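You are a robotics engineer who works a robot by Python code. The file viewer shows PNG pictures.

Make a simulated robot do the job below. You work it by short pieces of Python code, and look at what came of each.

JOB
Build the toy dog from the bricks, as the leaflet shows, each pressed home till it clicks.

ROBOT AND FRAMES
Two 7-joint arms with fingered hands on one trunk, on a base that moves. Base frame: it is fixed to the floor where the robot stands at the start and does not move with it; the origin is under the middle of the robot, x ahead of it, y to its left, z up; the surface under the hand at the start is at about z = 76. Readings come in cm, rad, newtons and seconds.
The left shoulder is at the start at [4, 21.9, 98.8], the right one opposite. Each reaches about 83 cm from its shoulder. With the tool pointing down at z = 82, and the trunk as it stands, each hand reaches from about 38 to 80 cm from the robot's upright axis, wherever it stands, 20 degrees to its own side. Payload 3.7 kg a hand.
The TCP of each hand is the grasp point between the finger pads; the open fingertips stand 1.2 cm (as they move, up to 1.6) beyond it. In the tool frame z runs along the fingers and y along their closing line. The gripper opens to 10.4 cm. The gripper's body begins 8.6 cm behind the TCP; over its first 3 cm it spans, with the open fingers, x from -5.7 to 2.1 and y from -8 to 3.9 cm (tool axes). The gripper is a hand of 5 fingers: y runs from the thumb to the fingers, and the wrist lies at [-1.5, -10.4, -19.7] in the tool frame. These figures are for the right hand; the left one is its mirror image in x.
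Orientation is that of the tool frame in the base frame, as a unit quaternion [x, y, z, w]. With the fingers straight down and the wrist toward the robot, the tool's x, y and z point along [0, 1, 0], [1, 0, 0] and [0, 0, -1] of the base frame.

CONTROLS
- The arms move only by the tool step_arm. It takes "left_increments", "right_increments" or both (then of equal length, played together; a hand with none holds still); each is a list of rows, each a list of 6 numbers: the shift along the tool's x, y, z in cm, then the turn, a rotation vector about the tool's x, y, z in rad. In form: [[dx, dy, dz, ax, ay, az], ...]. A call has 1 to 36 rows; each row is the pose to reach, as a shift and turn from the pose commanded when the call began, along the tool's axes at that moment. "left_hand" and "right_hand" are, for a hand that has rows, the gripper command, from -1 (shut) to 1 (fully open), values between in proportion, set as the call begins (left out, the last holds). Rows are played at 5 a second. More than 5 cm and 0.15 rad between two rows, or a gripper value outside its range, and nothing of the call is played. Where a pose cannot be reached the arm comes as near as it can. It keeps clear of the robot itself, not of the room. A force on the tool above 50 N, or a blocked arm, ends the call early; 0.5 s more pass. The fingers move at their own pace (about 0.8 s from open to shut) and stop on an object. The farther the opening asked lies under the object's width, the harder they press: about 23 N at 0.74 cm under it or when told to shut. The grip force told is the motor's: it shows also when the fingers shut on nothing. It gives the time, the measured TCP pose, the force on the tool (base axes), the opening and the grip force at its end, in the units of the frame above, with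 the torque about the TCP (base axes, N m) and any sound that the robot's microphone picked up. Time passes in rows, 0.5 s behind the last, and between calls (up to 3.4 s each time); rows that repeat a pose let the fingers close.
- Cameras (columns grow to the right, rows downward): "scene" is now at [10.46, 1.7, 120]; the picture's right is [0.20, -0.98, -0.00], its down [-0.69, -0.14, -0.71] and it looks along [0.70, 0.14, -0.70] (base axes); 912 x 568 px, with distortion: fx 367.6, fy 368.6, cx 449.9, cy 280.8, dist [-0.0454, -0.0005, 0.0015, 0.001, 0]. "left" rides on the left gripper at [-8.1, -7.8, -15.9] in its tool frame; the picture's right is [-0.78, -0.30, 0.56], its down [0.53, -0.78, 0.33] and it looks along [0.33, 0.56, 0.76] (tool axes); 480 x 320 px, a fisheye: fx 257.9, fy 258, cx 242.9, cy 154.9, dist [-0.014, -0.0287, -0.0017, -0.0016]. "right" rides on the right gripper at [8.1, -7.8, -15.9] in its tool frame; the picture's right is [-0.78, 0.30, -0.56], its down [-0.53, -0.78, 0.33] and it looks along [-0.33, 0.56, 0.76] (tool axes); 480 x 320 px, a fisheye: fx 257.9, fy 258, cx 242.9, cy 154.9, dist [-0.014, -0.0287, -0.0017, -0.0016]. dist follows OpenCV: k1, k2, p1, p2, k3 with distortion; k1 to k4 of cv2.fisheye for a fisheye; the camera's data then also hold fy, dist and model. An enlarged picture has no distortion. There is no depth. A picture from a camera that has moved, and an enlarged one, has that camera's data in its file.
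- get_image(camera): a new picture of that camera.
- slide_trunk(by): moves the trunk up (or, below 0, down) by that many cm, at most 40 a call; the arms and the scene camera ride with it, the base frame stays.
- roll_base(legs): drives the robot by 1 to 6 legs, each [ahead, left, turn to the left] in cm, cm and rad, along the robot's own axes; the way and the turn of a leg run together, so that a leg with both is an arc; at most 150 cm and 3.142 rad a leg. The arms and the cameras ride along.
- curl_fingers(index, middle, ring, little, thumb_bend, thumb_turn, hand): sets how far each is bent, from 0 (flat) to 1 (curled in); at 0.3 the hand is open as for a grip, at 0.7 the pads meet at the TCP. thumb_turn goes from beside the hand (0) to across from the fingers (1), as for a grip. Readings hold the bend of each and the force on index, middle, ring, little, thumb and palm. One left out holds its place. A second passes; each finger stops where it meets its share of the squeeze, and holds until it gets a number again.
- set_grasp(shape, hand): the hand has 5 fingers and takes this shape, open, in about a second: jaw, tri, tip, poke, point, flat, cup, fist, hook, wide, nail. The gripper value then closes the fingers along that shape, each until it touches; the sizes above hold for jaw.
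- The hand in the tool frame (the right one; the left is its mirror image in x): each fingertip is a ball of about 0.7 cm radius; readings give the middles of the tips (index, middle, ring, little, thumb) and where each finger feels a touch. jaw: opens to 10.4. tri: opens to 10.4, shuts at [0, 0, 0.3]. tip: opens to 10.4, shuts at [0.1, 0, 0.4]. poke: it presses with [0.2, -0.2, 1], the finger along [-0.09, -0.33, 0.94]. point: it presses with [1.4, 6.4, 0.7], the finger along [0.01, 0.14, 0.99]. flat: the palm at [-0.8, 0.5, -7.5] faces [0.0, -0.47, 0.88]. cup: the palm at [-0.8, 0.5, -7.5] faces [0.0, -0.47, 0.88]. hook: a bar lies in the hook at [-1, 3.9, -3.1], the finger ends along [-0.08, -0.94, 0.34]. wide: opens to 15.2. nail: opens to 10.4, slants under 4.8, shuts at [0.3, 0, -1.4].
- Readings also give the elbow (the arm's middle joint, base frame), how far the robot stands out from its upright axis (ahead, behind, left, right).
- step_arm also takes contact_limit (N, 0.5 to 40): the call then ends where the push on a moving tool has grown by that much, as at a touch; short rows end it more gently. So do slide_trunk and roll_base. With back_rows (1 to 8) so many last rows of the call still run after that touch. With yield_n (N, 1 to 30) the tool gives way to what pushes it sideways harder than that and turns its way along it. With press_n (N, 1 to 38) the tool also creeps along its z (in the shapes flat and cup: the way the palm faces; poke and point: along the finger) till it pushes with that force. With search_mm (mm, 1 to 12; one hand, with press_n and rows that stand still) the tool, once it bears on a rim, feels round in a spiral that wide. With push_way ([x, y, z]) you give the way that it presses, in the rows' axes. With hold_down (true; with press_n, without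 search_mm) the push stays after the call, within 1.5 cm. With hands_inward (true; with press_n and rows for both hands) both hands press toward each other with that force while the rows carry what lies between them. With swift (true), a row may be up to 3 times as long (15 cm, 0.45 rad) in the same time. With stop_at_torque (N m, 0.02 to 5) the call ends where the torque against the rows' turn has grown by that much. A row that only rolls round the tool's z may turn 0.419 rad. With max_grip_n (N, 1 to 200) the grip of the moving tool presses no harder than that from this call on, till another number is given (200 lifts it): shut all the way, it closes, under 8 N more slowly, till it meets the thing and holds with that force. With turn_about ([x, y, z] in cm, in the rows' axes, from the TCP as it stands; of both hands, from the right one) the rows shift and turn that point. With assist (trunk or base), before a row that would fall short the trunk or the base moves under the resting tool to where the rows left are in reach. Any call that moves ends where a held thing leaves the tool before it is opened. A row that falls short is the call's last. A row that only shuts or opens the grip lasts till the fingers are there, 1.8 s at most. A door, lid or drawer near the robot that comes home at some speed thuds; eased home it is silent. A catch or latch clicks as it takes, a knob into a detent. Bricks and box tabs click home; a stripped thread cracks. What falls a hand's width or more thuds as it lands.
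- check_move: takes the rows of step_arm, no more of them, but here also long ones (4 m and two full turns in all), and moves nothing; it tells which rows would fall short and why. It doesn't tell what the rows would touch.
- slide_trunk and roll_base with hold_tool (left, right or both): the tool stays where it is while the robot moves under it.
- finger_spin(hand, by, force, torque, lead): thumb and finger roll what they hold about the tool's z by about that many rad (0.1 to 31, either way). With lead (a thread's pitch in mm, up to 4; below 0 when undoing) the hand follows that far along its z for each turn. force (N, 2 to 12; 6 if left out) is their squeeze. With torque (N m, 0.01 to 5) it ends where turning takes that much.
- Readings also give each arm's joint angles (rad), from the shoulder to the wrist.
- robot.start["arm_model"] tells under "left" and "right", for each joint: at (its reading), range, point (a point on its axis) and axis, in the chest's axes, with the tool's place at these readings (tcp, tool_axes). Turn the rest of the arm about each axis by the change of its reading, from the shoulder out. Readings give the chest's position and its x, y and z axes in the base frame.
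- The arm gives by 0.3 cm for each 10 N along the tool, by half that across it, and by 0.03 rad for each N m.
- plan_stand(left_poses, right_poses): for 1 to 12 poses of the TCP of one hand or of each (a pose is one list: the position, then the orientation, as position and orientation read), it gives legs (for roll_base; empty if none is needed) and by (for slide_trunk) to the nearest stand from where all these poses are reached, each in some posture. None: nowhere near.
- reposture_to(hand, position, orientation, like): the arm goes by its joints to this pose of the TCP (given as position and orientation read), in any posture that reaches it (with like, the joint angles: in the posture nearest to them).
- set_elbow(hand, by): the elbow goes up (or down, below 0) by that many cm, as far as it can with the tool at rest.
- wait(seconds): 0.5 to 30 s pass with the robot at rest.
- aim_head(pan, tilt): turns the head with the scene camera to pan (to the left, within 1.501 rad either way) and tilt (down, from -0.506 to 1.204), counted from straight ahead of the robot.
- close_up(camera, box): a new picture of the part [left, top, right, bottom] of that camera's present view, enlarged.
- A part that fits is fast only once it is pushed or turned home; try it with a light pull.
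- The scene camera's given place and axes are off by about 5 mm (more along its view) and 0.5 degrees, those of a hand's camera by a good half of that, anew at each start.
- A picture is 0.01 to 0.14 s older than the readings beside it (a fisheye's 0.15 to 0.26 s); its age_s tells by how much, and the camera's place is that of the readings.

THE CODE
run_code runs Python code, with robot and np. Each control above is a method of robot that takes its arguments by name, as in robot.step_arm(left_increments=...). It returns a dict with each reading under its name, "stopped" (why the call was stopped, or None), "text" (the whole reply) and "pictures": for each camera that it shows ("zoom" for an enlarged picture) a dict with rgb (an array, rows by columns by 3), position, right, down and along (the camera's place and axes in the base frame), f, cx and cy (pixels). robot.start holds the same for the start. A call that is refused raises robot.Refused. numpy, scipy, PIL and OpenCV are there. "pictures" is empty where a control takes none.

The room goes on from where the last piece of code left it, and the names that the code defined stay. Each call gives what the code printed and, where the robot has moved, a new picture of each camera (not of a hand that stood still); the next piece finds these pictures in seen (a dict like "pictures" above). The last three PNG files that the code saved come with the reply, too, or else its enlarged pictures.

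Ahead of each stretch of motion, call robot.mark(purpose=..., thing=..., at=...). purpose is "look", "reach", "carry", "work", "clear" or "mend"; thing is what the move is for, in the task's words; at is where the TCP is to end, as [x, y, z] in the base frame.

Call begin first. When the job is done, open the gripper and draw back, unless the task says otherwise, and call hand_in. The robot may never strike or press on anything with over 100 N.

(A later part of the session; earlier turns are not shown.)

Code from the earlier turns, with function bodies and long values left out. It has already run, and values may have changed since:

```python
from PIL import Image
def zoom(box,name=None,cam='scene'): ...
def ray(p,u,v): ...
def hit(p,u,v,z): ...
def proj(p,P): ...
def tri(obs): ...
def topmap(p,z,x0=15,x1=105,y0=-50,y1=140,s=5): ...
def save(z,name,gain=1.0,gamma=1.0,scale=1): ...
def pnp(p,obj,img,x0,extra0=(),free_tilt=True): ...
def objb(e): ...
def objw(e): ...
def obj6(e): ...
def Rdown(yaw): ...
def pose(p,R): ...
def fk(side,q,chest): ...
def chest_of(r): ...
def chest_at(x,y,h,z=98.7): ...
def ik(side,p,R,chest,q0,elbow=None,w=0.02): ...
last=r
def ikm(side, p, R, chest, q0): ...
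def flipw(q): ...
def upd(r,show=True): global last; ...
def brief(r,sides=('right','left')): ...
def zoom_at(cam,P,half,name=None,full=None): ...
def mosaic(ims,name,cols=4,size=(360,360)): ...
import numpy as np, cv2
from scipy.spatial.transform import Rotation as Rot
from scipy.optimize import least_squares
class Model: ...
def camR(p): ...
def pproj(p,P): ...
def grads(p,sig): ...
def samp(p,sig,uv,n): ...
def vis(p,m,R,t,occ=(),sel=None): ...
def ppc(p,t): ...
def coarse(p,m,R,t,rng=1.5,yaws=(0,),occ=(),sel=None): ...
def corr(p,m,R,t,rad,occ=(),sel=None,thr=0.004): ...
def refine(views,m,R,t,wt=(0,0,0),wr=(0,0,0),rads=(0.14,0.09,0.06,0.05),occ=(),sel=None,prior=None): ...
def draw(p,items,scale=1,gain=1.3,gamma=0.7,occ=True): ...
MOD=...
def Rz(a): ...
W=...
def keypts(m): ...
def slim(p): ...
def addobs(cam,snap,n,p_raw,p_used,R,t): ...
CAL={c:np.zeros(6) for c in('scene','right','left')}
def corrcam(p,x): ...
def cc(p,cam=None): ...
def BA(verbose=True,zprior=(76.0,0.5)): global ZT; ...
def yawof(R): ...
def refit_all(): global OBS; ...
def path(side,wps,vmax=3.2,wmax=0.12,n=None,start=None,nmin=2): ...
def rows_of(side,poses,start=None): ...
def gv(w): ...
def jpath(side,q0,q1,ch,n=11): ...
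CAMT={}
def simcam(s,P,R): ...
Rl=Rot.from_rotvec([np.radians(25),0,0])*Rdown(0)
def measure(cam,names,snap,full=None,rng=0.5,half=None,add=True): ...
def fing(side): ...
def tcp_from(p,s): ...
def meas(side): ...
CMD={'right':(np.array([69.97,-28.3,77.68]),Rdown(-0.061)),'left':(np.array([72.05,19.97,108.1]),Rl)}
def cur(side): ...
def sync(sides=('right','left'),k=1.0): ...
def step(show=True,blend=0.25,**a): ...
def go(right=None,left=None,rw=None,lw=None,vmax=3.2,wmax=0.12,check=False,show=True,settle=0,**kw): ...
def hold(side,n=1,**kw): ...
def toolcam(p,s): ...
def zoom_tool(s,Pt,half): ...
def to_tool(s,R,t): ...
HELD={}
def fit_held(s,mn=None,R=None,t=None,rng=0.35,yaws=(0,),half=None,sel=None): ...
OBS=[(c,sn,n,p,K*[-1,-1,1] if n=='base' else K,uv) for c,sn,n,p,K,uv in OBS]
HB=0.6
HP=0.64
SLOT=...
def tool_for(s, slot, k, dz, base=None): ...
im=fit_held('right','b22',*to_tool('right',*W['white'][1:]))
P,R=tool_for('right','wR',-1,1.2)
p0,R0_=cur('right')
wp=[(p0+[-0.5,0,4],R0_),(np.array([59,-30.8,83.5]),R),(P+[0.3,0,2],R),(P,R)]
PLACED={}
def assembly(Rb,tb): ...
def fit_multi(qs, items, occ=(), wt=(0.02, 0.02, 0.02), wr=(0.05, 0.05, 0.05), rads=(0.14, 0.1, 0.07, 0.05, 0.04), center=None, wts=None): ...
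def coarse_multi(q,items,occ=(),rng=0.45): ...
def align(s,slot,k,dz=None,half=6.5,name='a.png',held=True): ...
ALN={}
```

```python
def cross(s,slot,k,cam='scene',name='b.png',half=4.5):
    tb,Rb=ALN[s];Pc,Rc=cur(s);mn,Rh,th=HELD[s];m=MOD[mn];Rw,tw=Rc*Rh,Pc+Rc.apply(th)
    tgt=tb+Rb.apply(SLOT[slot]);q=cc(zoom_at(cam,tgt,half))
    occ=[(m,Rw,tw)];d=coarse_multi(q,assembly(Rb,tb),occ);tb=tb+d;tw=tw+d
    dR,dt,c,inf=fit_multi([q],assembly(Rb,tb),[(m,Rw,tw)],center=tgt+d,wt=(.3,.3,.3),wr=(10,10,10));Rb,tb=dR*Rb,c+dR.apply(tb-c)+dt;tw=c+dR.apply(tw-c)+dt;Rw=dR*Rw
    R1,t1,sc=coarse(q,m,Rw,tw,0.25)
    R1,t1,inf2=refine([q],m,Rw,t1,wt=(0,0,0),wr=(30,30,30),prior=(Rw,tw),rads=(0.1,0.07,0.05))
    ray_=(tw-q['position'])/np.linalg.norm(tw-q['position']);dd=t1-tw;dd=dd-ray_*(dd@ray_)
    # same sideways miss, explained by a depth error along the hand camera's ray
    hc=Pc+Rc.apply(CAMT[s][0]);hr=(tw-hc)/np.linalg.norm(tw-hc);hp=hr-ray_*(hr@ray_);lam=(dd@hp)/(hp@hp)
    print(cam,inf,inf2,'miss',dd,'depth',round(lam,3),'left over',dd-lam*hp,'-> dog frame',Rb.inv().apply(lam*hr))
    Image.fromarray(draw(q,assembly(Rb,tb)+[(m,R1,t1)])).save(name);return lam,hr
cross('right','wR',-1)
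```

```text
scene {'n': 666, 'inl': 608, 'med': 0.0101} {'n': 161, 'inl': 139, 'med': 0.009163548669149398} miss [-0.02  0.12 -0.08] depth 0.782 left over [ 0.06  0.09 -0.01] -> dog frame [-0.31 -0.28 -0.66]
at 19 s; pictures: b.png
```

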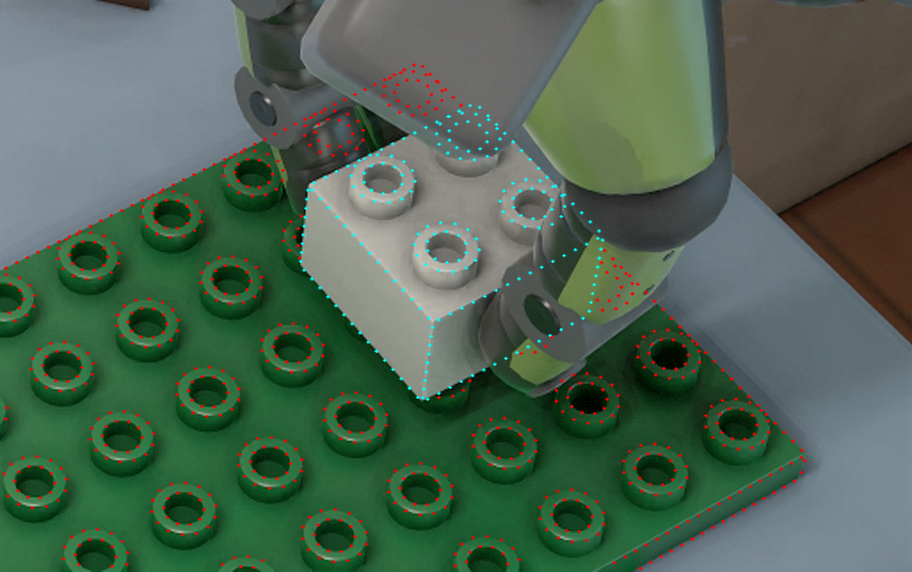

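```python
e,er=align('right','wR',-1)
cross('right','wR',-1)
print(robot.check_move(right_increments=[[0]*6])['text'],cur('right')[0])
```

```text
held b22 [-0.14  0.19  1.64] axis [ 0.03  0.   -1.  ] yaw 89.0 {'n': 186, 'inl': 162, 'med': 0.0068906850566366395}
assembly {'n': 838, 'inl': 594, 'med': 0.0157} base in world [ 52.35 -28.6   75.88] axis [0.   0.01 1.  ] 93.35
brick minus slot (dog frame) [ 0.   -0.08  1.2 ] rot deg [ 0.54  1.01 -1.2 ]
scene {'n': 671, 'inl': 605, 'med': 0.0104} {'n': 161, 'inl': 139, 'med': 0.009484453824707337} miss [-0.02  0.13 -0.09] depth 0.812 left over [ 0.06  0.09 -0.01] -> dog frame [-0.33 -0.29 -0.69]
every row is in reach
right fingertips at the last pose, as now bent (base frame): [[54.4, -31.6, 78.8], [54.5, -33.3, 78.9], [52.0, -34.9, 85.7], [52.0, -36.1, 86.2], [50.4, -32.4, 78.9]] [ 52.48 -32.45  79.34]
at 19 s; pictures: scene, a.png, b.png
```

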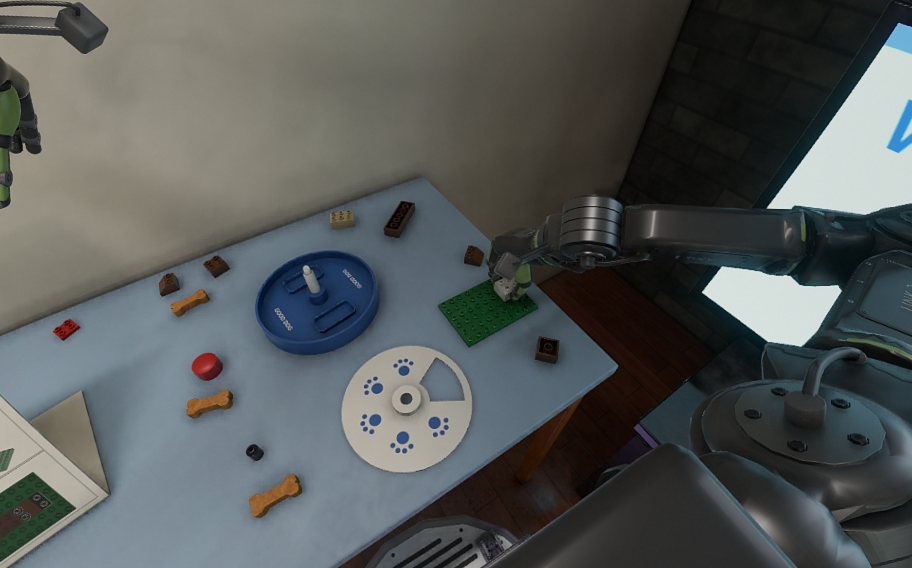

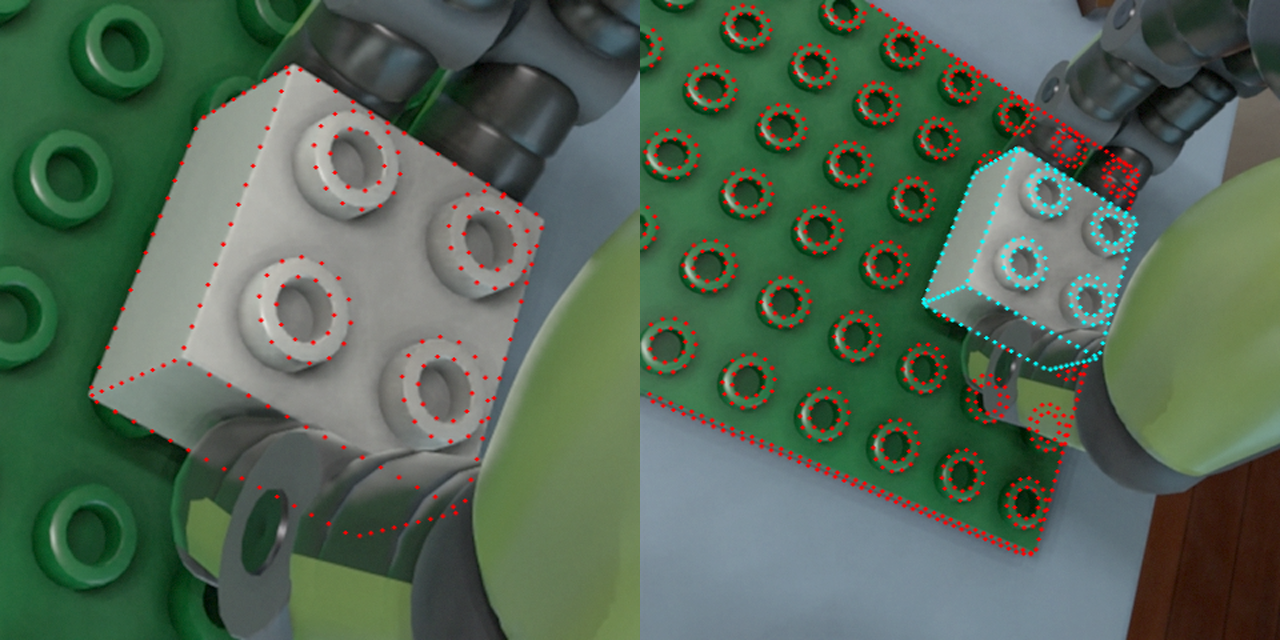

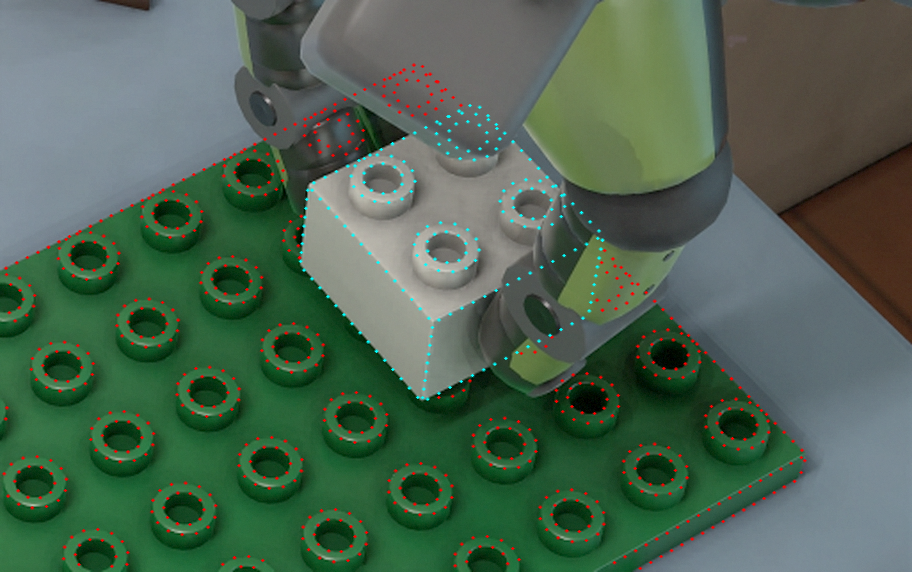

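```python
def corrected(s,slot,k,dz,off=(0,0,0)):
    tb,Rb=ALN[s];P,R=tool_for(s,slot,k,dz,(Rb,tb));return P+Rb.apply(off),R
P,R=corrected('right','wR',-1,0.75)
go(right=[(P,R)],settle=2)
e,er=align('right','wR',-1);cross('right','wR',-1)
```

```text
stopped: None | t 19.8 | base [12.04, -0.03, 0.004] | chest z 105.69
  > right joints allow a turn about the tool's z of: [5.585, -0.349]
  right [ 52.3  -32.3   78.79] [0.693, 0.721, 0.01, -0.006] F [0.5, 0.0, -0.4] w 2.38 g 22.6 q [ 0.94  1.5  -1.2   2.26 -2.29  0.94 -2.19]
held b22 [-0.14  0.19  1.64] axis [ 0.03  0.   -1.  ] yaw 89.0 {'n': 185, 'inl': 168, 'med': 0.006824455941723662}
assembly {'n': 847, 'inl': 607, 'med': 0.0148} base in world [ 52.32 -28.63  76.04] axis [0.   0.01 1.  ] 93.38
brick minus slot (dog frame) [ 0.07 -0.01  0.58] rot deg [-0.26  0.04 -0.02]
scene {'n': 652, 'inl': 602, 'med': 0.0113} {'n': 171, 'inl': 145, 'med': 0.006543250274181742} miss [-0.   -0.01  0.  ] depth -0.031 left over [-0.   -0.01 -0.  ] -> dog frame [0.01 0.01 0.03]
at 20 s; pictures: scene, right, a.png, b.png
```

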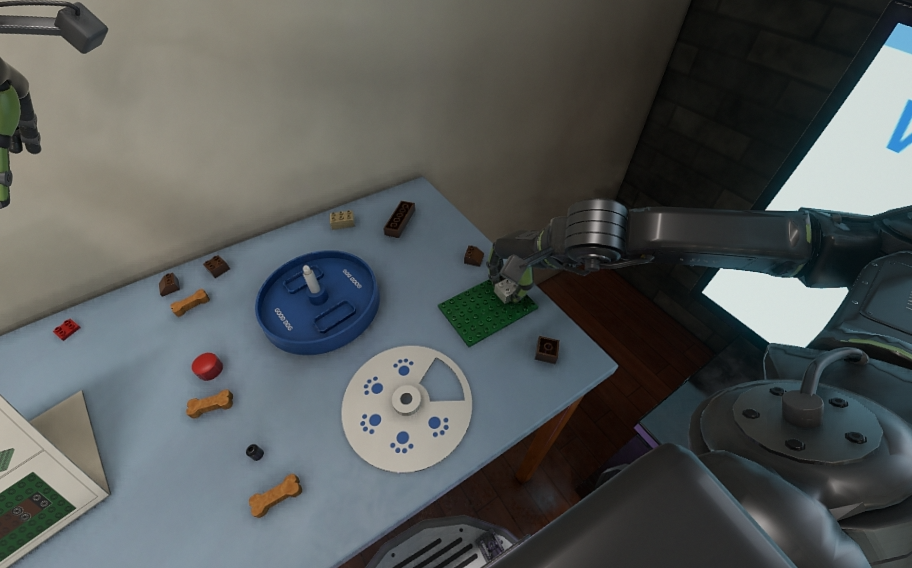

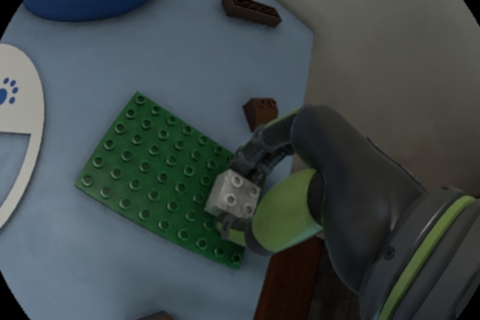

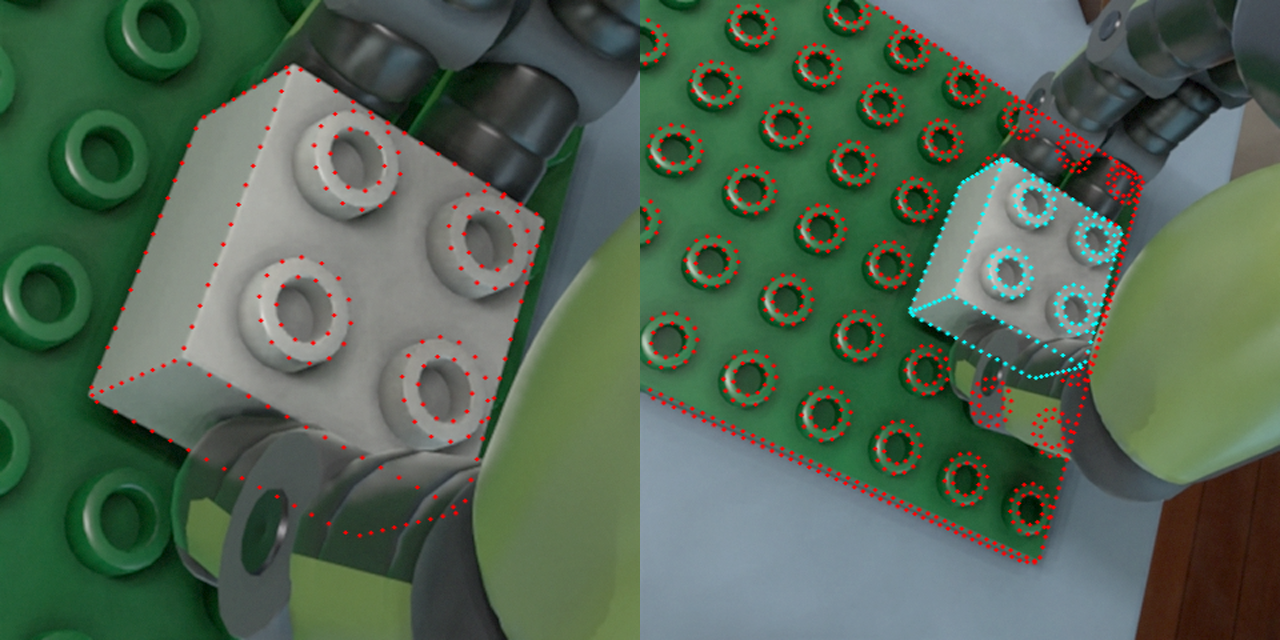

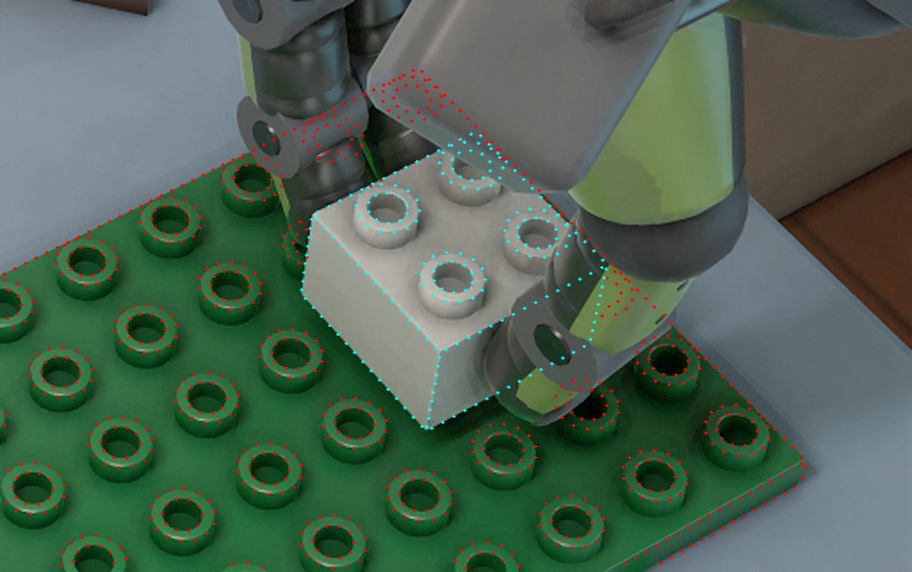

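```python
P,R=corrected('right','wR',-1,0.5)
robot.mark(purpose='work',thing='white 2x2 brick',at=(P-[0,0,0.5]).tolist())
poses=[(P-[0,0,d],R) for d in (0,0.15,0.3,0.45,0.6,0.75)]
r=step(right_increments=rows_of('right',poses),contact_limit=6);fing('right');print(last['right_torque'])
e,er=align('right','wR',-1)
```

```text
stopped: stopped in row 6 (right hand): the force on the tool changed by as much as was asked; the commanded pose now lies on the row's line, as far along as the tool got | t 21.7 | base [12.04, -0.03, 0.004] | chest z 105.69
  > right joints allow a turn about the tool's z of: [5.585, -0.349]
  > stopped in row 6 (right hand): the force on the tool changed by as much as was asked; the commanded pose now lies on the row's line, as far along as the tool got
  right [ 52.58 -32.47  78.42] [0.693, 0.721, 0.009, -0.005] F [0.3, 1.6, 2.2] w 2.39 g 23.2 q [ 0.93  1.49 -1.2   2.25 -2.29  0.93 -2.19]
  tips [[0.83, 1.9, 0.36], [-0.88, 2.06, 0.3], [-2.51, -0.48, -6.47], [-3.75, -0.43, -7.05], [-0.08, -2.13, 0.25]] forces [11.9, 10.4, 0.1, 0.1, 22.4, 0.0]
[-0.03, -0.02, -0.01]
held b22 [-0.15  0.19  1.61] axis [ 0.04  0.   -1.  ] yaw 88.9 {'n': 185, 'inl': 161, 'med': 0.007318263250591095}
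assembly {'n': 851, 'inl': 602, 'med': 0.0154} base in world [ 52.47 -28.61  75.88] axis [-0.    0.01  1.  ] 93.32
brick minus slot (dog frame) [ 0.   -0.08  0.3 ] rot deg [-0.17  0.82  0.06]
at 22 s; pictures: scene, right, a.png
```

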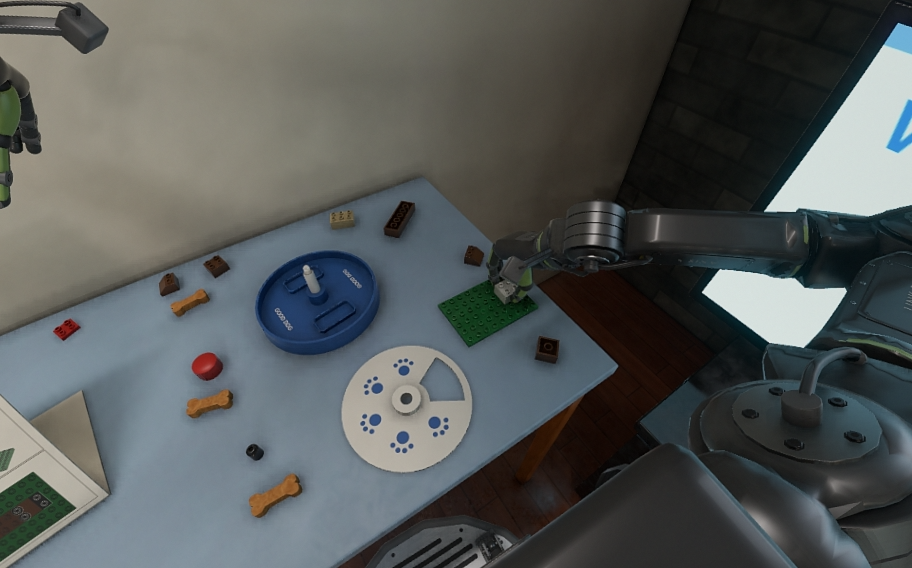

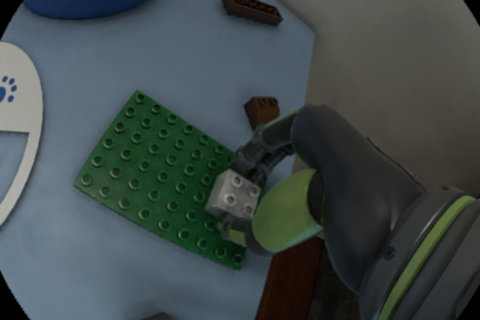

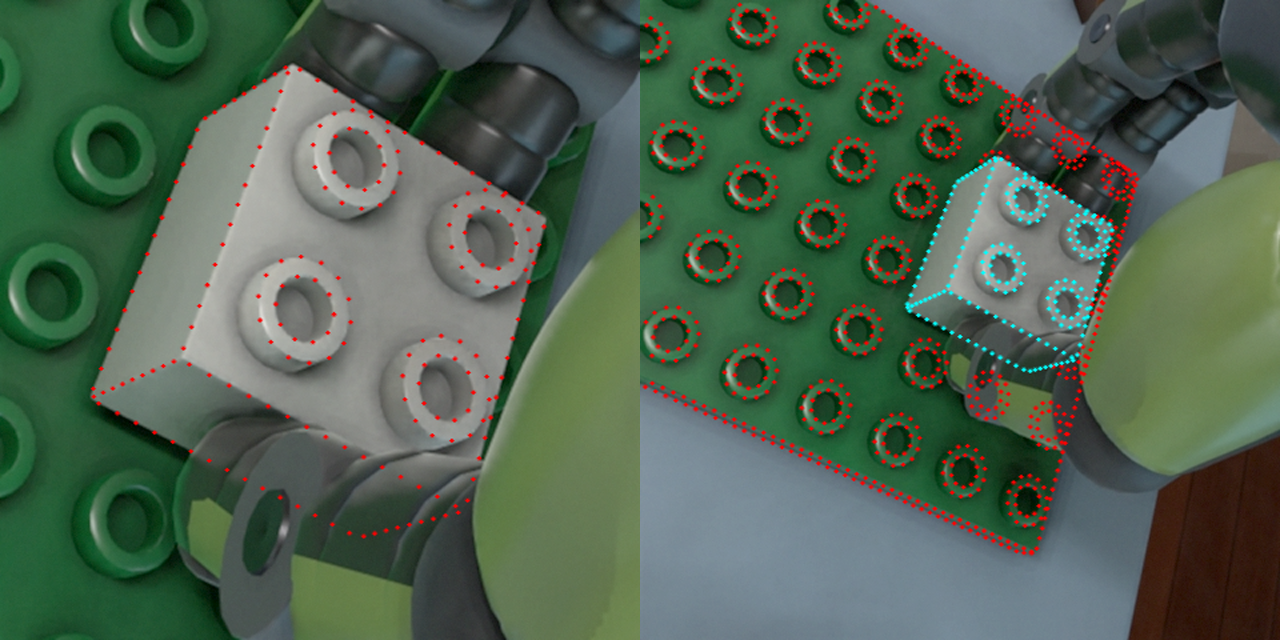

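```python
r=hold('right',8,press_n=20);fing('right');print(r['text'])
e,er=align('right','wR',-1)
```

```text
stopped: None | t 23.4 | base [12.04, -0.03, 0.004] | chest z 105.76
  > right joints allow a turn about the tool's z of: [5.585, -0.349]
  right [ 52.42 -32.44  78.27] [0.694, 0.72, 0.01, -0.004] F [-1.3, -3.1, 20.9] w 2.44 g 23.2 q [ 0.92  1.48 -1.2   2.25 -2.3   0.93 -2.18]
  tips [[0.83, 1.9, 0.36], [-0.93, 1.87, 0.23], [-2.51, -0.48, -6.47], [-3.75, -0.43, -7.05], [-0.08, -2.13, 0.25]] forces [14.7, 10.5, 0.0, 0.1, 32.9, 0.1]
time: 23.4
left_position: [71.78, 19.97, 108.36]
left_orientation: [0.69, 0.69, 0.152, -0.154]
left_wrist_force: [0.1, 0.6, 0.5]
left_mean force: [0.06, -0.03, 0.02]
left_torque: [0.03, 0.01, 0.0]
left_gripper_width: 10.4
left_gripper_force: 0.1
left_shape: jaw
left_bend: [0.3, 0.3, 0.3, 0.3, 0.3, 0.97]
left_finger forces: [0.1, 0.0, 0.0, 0.0, 0.0, 0.0]
left_fingertips: [[-0.57, 5.84, 0.29], [1.13, 5.97, 0.4], [2.84, 6.02, 0.04], [4.33, 5.71, -1.88], [-0.01, -5.93, 0.16]]
left_joint angles: [2.019, 0.447, -1.599, 1.302, 1.173, -1.655, 0.614]
left_elbow: [42.49, 33.67, 118.28]
right_position: [52.42, -32.44, 78.27]
right_orientation: [0.694, 0.72, 0.01, -0.004]
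right_wrist_force: [-1.3, -3.1, 20.9]
right_mean force: [-1.22, -1.09, 15.94]
right_torque: [0.04, 0.22, -0.01]
right_gripper_width: 2.44
right_gripper_force: 23.2
right_shape: tri
right_bend: [0.61, 0.61, 1.0, 1.0, 0.58, 1.0]
right_finger forces: [14.7, 10.5, 0.0, 0.1, 32.9, 0.1]
right_fingertips: [[0.83, 1.9, 0.36], [-0.93, 1.87, 0.23], [-2.51, -0.48, -6.47], [-3.75, -0.43, -7.05], [-0.08, -2.13, 0.25]]
right_touch: [[0.82, 1.65, 0.46], [-0.94, 1.46, 0.33], -, -, [0.04, -1.88, 0.53]]
right_joint angles: [0.922, 1.484, -1.201, 2.246, -2.304, 0.932, -2.183]
right_elbow: [20.0, -53.33, 103.66]
right joints allow a turn about the tool's z of: [5.585, -0.349]
trunk travel left (down, up): [-29.5, 17.6]
robot x, y, heading: [12.04, -0.03, 0.004]
stands out: [67.5, 40.2, 40.5, 60.1]
chest position: [11.88, -0.02, 105.76]
chest axes: [[1.0, 0.0, 0.0005], [0.0, 1.0, 0.0001], [-0.0005, -0.0001, 1.0]]
head pan, tilt: [-0.499, 0.848]
held b22 [-0.2   0.17  1.56] axis [ 0.04  0.01 -1.  ] yaw 88.8 {'n': 184, 'inl': 160, 'med': 0.008737309404193358}
assembly {'n': 845, 'inl': 604, 'med': 0.0152} base in world [ 52.29 -28.51  75.99] axis [-0.  0.  1.] 93.24
brick minus slot (dog frame) [-0.1  -0.08  0.1 ] rot deg [0.14 1.25 0.12]
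at 23 s; pictures: scene, a.png
```

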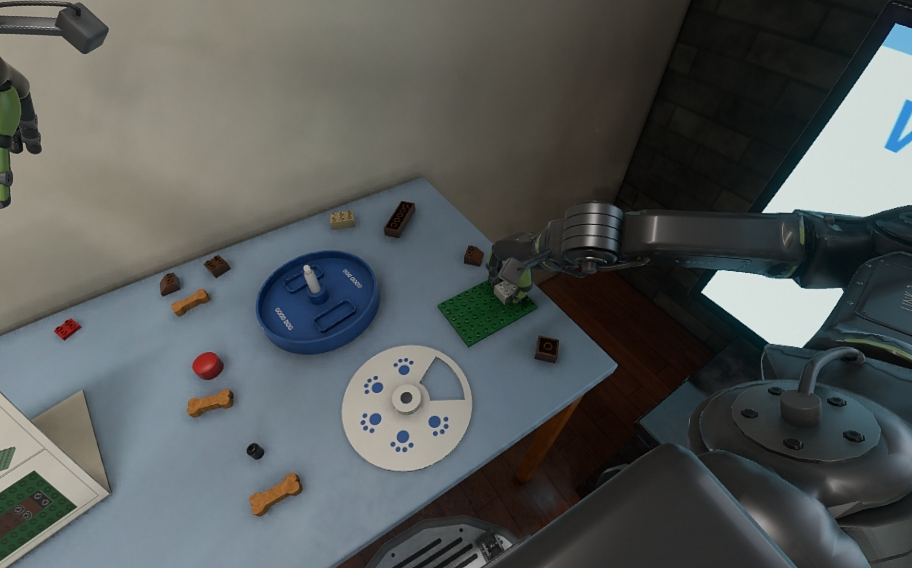

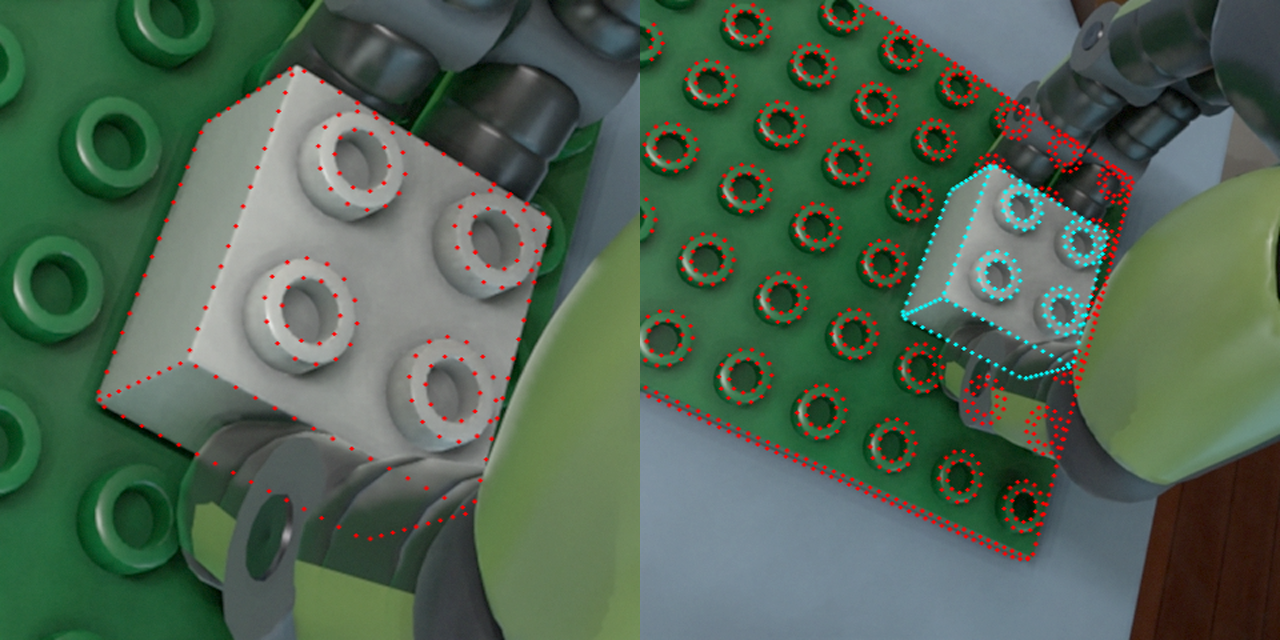

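```python
r=hold('right',8,press_n=30);fing('right');print(last['right_mean force'],last['right_torque'],last.get('right_touch'))
e,er=align('right','wR',-1)
```

```text
stopped: None | t 25.2 | base [12.04, -0.03, 0.004] | chest z 105.7
  > right joints allow a turn about the tool's z of: [5.585, -0.349]
  right [ 52.46 -32.42  78.25] [0.694, 0.72, 0.011, -0.003] F [-2.7, -3.4, 29.2] w 2.49 g 23.0 q [ 0.92  1.48 -1.2   2.24 -2.31  0.93 -2.19]
  tips [[0.83, 1.9, 0.36], [-0.93, 1.87, 0.23], [-2.51, -0.48, -6.47], [-3.75, -0.43, -7.05], [-0.04, -2.19, 0.28]] forces [16.4, 10.2, 0.1, 0.0, 40.8, 0.0]
[-2.59, -2.75, 28.28] [0.01, 0.39, -0.01] [[0.73, 1.56, 0.61], [-0.87, 1.47, 0.3], None, None, [0.16, -2.0, 0.57]]
held b22 [-0.21  0.13  1.53] axis [ 0.05  0.01 -1.  ] yaw 88.7 {'n': 190, 'inl': 161, 'med': 0.008041376714721556}
assembly {'n': 846, 'inl': 606, 'med': 0.0157} base in world [ 52.31 -28.51  75.98] axis [-0.  0.  1.] 93.27
brick minus slot (dog frame) [-0.1  -0.08  0.12] rot deg [0.06 1.35 0.15]
at 25 s; pictures: scene, a.png
```

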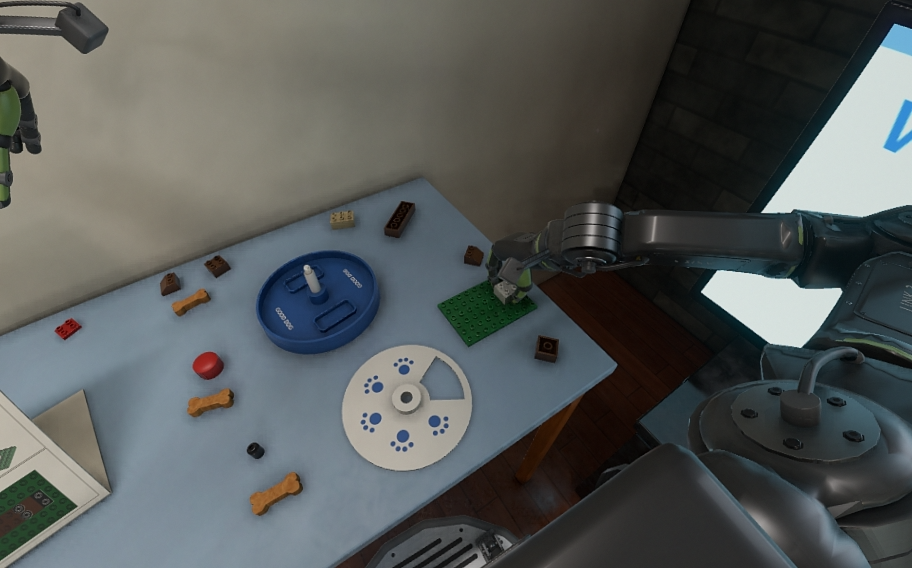

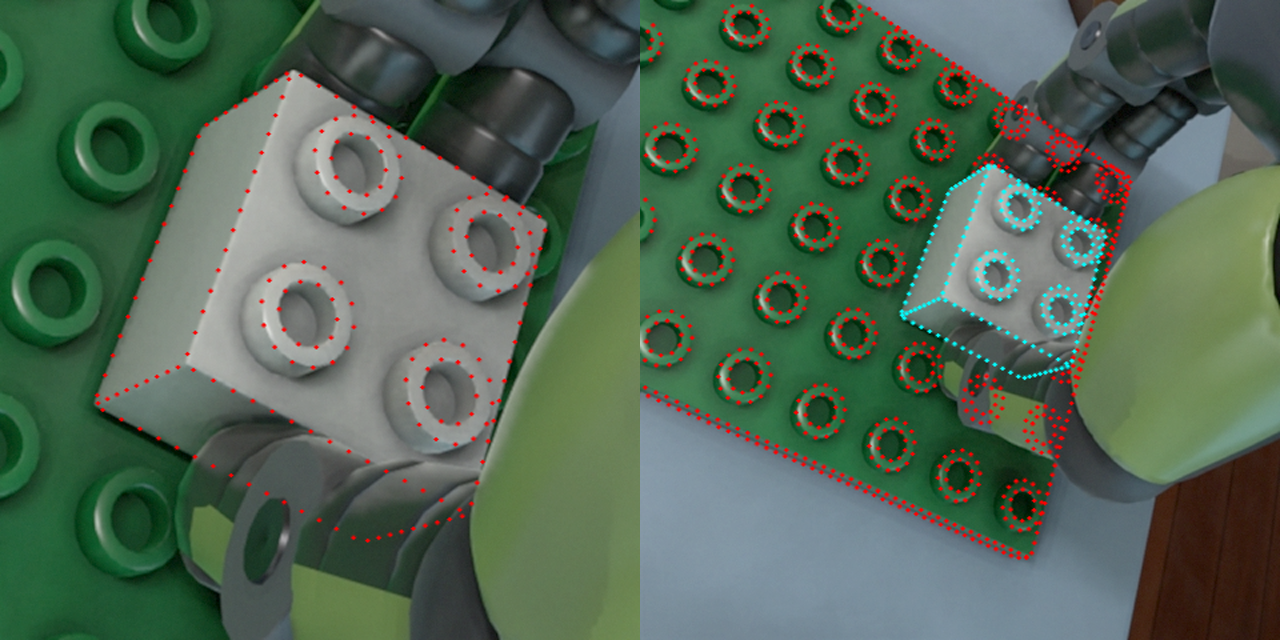

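```python
def cmd_probe(s):
    c=robot.check_move(**{s+'_increments':[[0]*6]})
    tips=np.array(c[s+' fingertips at the last pose, as now bent (base frame)']);R=cur(s)[1]
    return (tips-R.apply(last[s+'_fingertips'])).mean(0)
print(cmd_probe('right'),cur('right')[0])
p=zoom_at('scene',cur('right')[0]+[-1,0,-1],2.5);save(p,'a.png',1.5,0.7)
p=zoom_tool('right',np.array([0,-1.8,0.8]),1.8);save(p,'b.png',1.5,0.6,1.5)
```

```text
[ 52.39 -32.46  76.59] [ 52.46 -32.42  78.25]
at 25 s; pictures: scene, a.png, b.png
```

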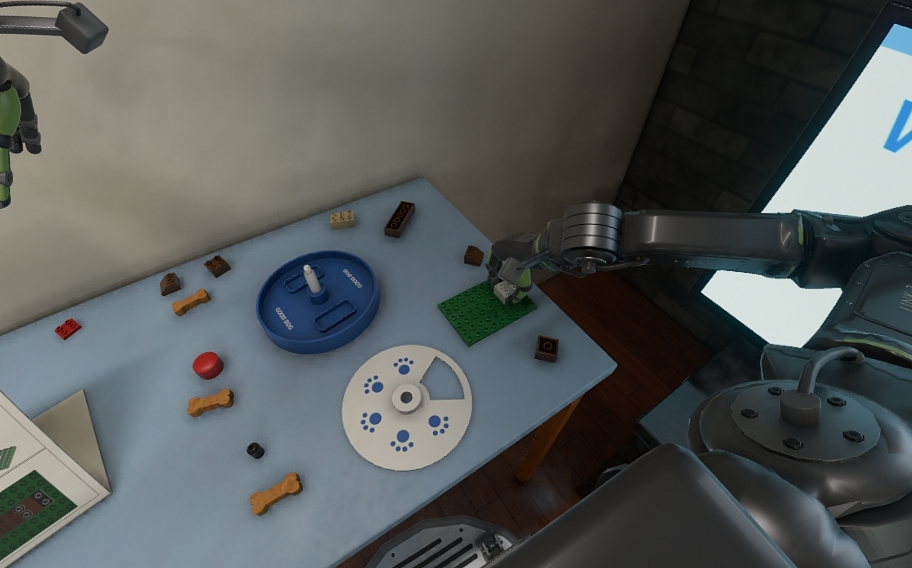

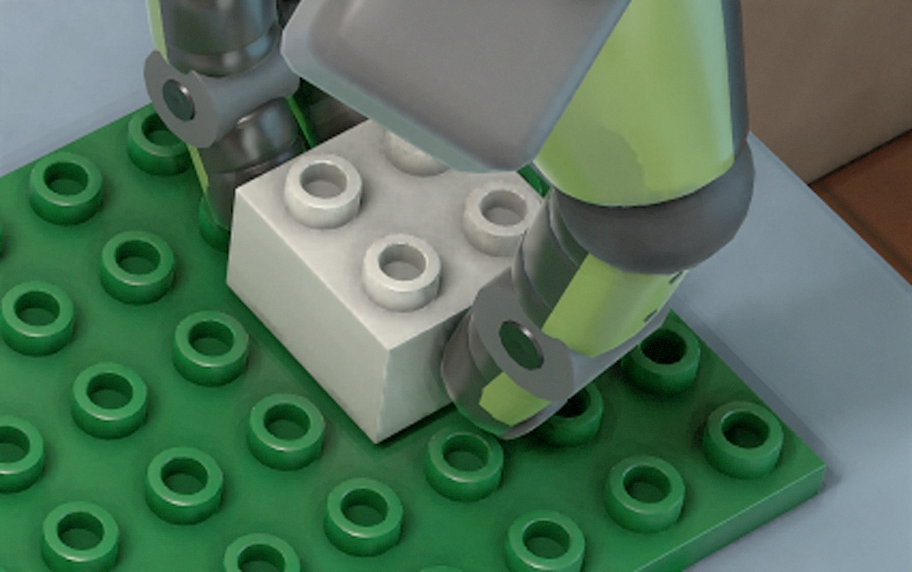

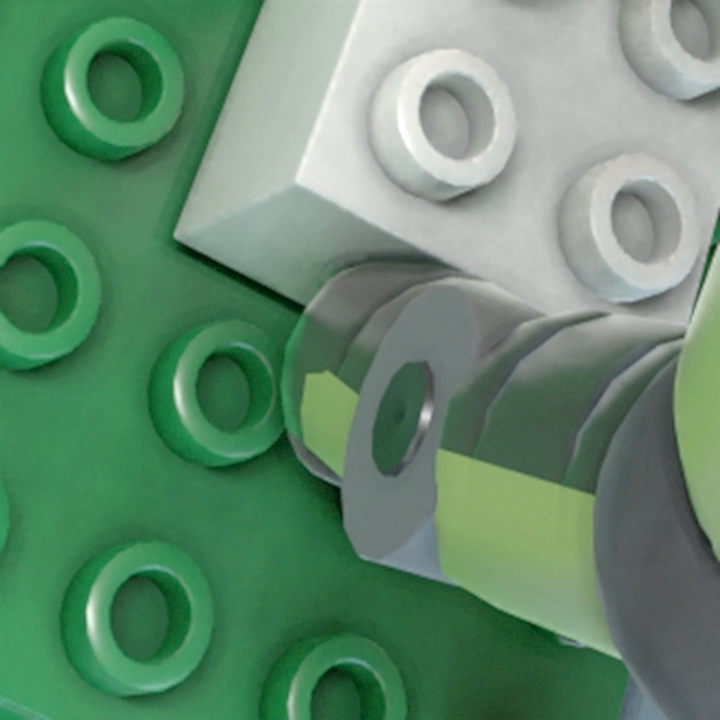

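```python
def resync(s): CMD[s]=(cmd_probe(s),cur(s)[1])
resync('right')
pa,Ra=meas('right');pc,Rc=cur('right')
robot.mark(purpose='mend',thing='white 2x2 brick',at=(pa+[0,0,0.6]).tolist())
tgt=np.array([pc[0],pc[1],pa[2]+0.0])
step(right_increments=rows_of('right',[(pc+(tgt-pc)*0.6,Rc),(tgt,Rc)]))
pc,Rc=cur('right')
step(right_increments=rows_of('right',[(pc,Rc),(pc+[0,0,0.3],Rc),(pc+[0,0,0.6],Rc),(pc+[0,0,0.6],Rc)]),right_hand=gv(4.2));fing('right')
mn,Rh,th=HELD['right'];HELD['right']=(mn,Rh,th+[0,0,0.6])
e,er=align('right','wR',-1)
```

```text
stopped: None | t 25.9 | base [12.05, -0.03, 0.004] | chest z 105.73
  > right joints allow a turn about the tool's z of: [5.585, -0.349]
  right [ 52.4  -32.44  78.31] [0.694, 0.72, 0.007, -0.009] F [-0.4, -0.2, 0.7] w 2.46 g 22.7 q [ 0.92  1.49 -1.2   2.25 -2.29  0.94 -2.19]
stopped: None | t 27.8 | base [12.04, -0.03, 0.004] | chest z 105.75
  > right joints allow a turn about the tool's z of: [5.585, -0.349]
  right [ 52.4  -32.48  78.99] [0.693, 0.721, 0.007, -0.007] F [0.3, 0.0, 0.3] w 4.23 g 0.0 q [ 0.93  1.49 -1.18  2.26 -2.27  0.95 -2.2 ]
  tips [[0.82, 2.75, 0.38], [-0.89, 2.76, 0.38], [-2.48, -0.69, -5.53], [-3.65, -0.75, -6.25], [-0.03, -2.95, 0.21]] forces [0.0, 0.0, 0.0, 0.1, 0.0, 0.0]
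held b22 [-0.22  0.09  2.23] axis [ 0.05  0.   -1.  ] yaw 87.9 {'n': 196, 'inl': 178, 'med': 0.0070411746328618175}
assembly {'n': 872, 'inl': 625, 'med': 0.0157} base in world [ 52.15 -28.55  75.91] axis [-0.01  0.    1.  ] 94.06
brick minus slot (dog frame) [-0.09 -0.06  0.13] rot deg [0.2  1.38 0.19]
at 28 s; pictures: scene, right, a.png
```

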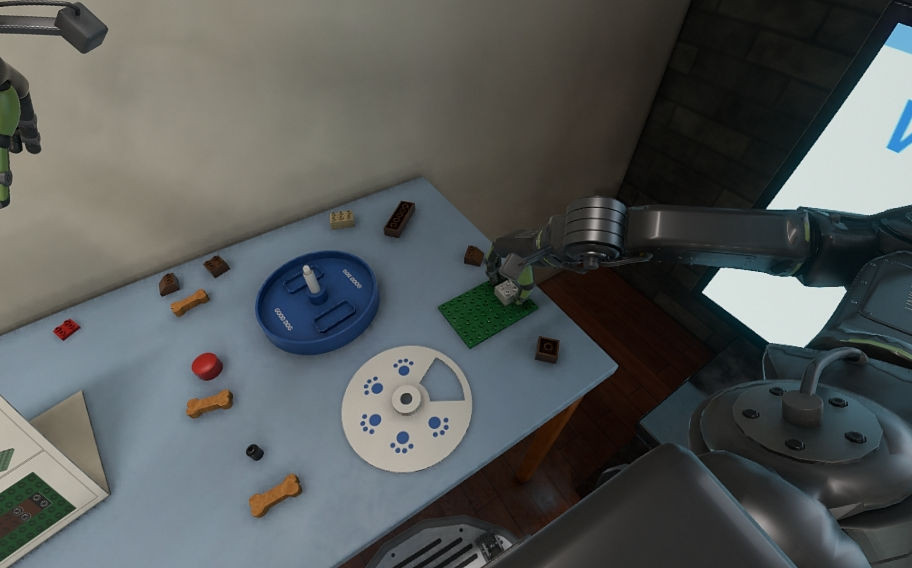

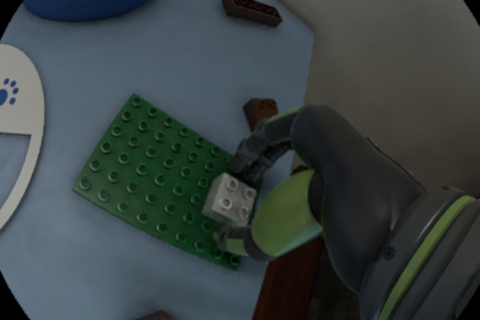

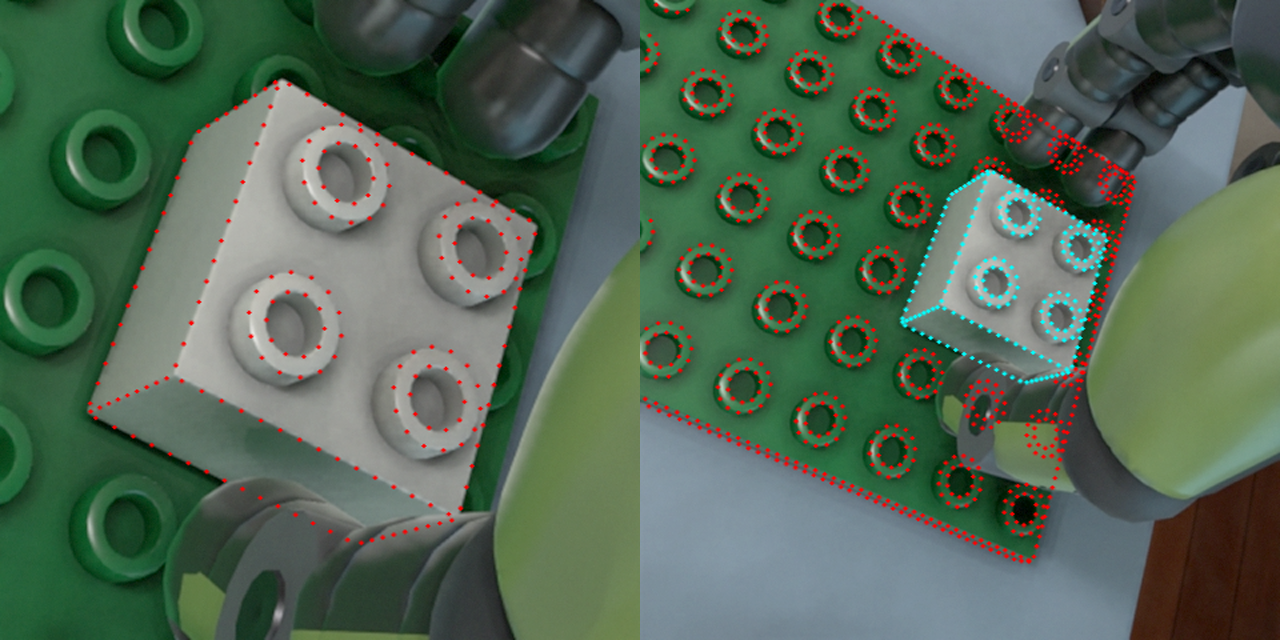

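```python
robot.mark(purpose='work',thing='white 2x2 brick',at=(cur('right')[0]-[0,0,0.45]).tolist())
step(right_increments=[[-0.1,0,0.2,0,0,0]]*2,right_hand=-1,show=False)
hold('right',1,right_hand=-1);fing('right');print(last.get('right_touch'))
mn,Rh,th=HELD['right'];HELD['right']=(mn,Rh,th+[0.1,0,-0.2]);fit_held('right')
r=hold('right',8,press_n=22);fing('right');print(last['right_mean force'],last['right_torque'],last.get('right_touch'))
e,er=align('right','wR',-1)
```

```text
stopped: None | t 29.4 | base [12.04, -0.03, 0.004] | chest z 105.75
  > right joints allow a turn about the tool's z of: [5.585, -0.349]
  right [ 52.48 -32.47  78.71] [0.693, 0.721, 0.007, -0.007] F [0.3, -0.3, -0.3] w 2.39 g 22.9 q [ 0.93  1.49 -1.19  2.25 -2.28  0.95 -2.2 ]
  tips [[0.88, 1.84, 0.44], [-0.87, 1.94, 0.42], [-2.52, -0.64, -6.05], [-3.65, -0.61, -6.67], [-0.07, -2.25, 0.34]] forces [11.4, 11.4, 0.0, 0.1, 22.6, 0.1]
[[0.97, 1.42, 0.37], [-0.92, 1.49, 0.45], None, None, [-0.08, -1.75, 0.34]]
held b22 [-0.1   0.1   1.94] axis [ 0.05  0.   -1.  ] yaw 88.8 {'n': 184, 'inl': 162, 'med': 0.007782540838248073}
stopped: None | t 31.1 | base [12.04, -0.03, 0.004] | chest z 105.89
  > right joints allow a turn about the tool's z of: [5.585, -0.349]
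  > heard: click
  right [ 52.65 -32.53  78.26] [0.693, 0.721, 0.011, -0.001] F [-2.4, -2.3, 21.7] w 2.45 g 23.3 q [ 0.91  1.48 -1.19  2.24 -2.31  0.93 -2.18]
  tips [[0.82, 1.69, 0.39], [-0.84, 1.79, 0.31], [-2.45, -0.51, -6.48], [-3.67, -0.62, -6.97], [-0.08, -2.36, 0.28]] forces [11.1, 12.0, 0.1, 0.0, 26.3, 0.1]
[-2.49, -1.4, 16.1] [0.02, 0.06, -0.03] [[0.83, 1.25, 0.2], [-0.99, 1.4, 0.29], None, None, [-0.03, -1.79, 0.3]]
held b22 [-0.1   0.02  1.79] axis [ 0.03  0.01 -1.  ] yaw 88.3 {'n': 182, 'inl': 165, 'med': 0.00648946213143307}
assembly {'n': 855, 'inl': 616, 'med': 0.0156} base in world [ 52.34 -28.52  75.97] axis [-0.    0.01  1.  ] 93.82
brick minus slot (dog frame) [-0.1  -0.09 -0.13] rot deg [-0.36  0.25  0.14]
at 31 s; pictures: scene, right, a.png
```

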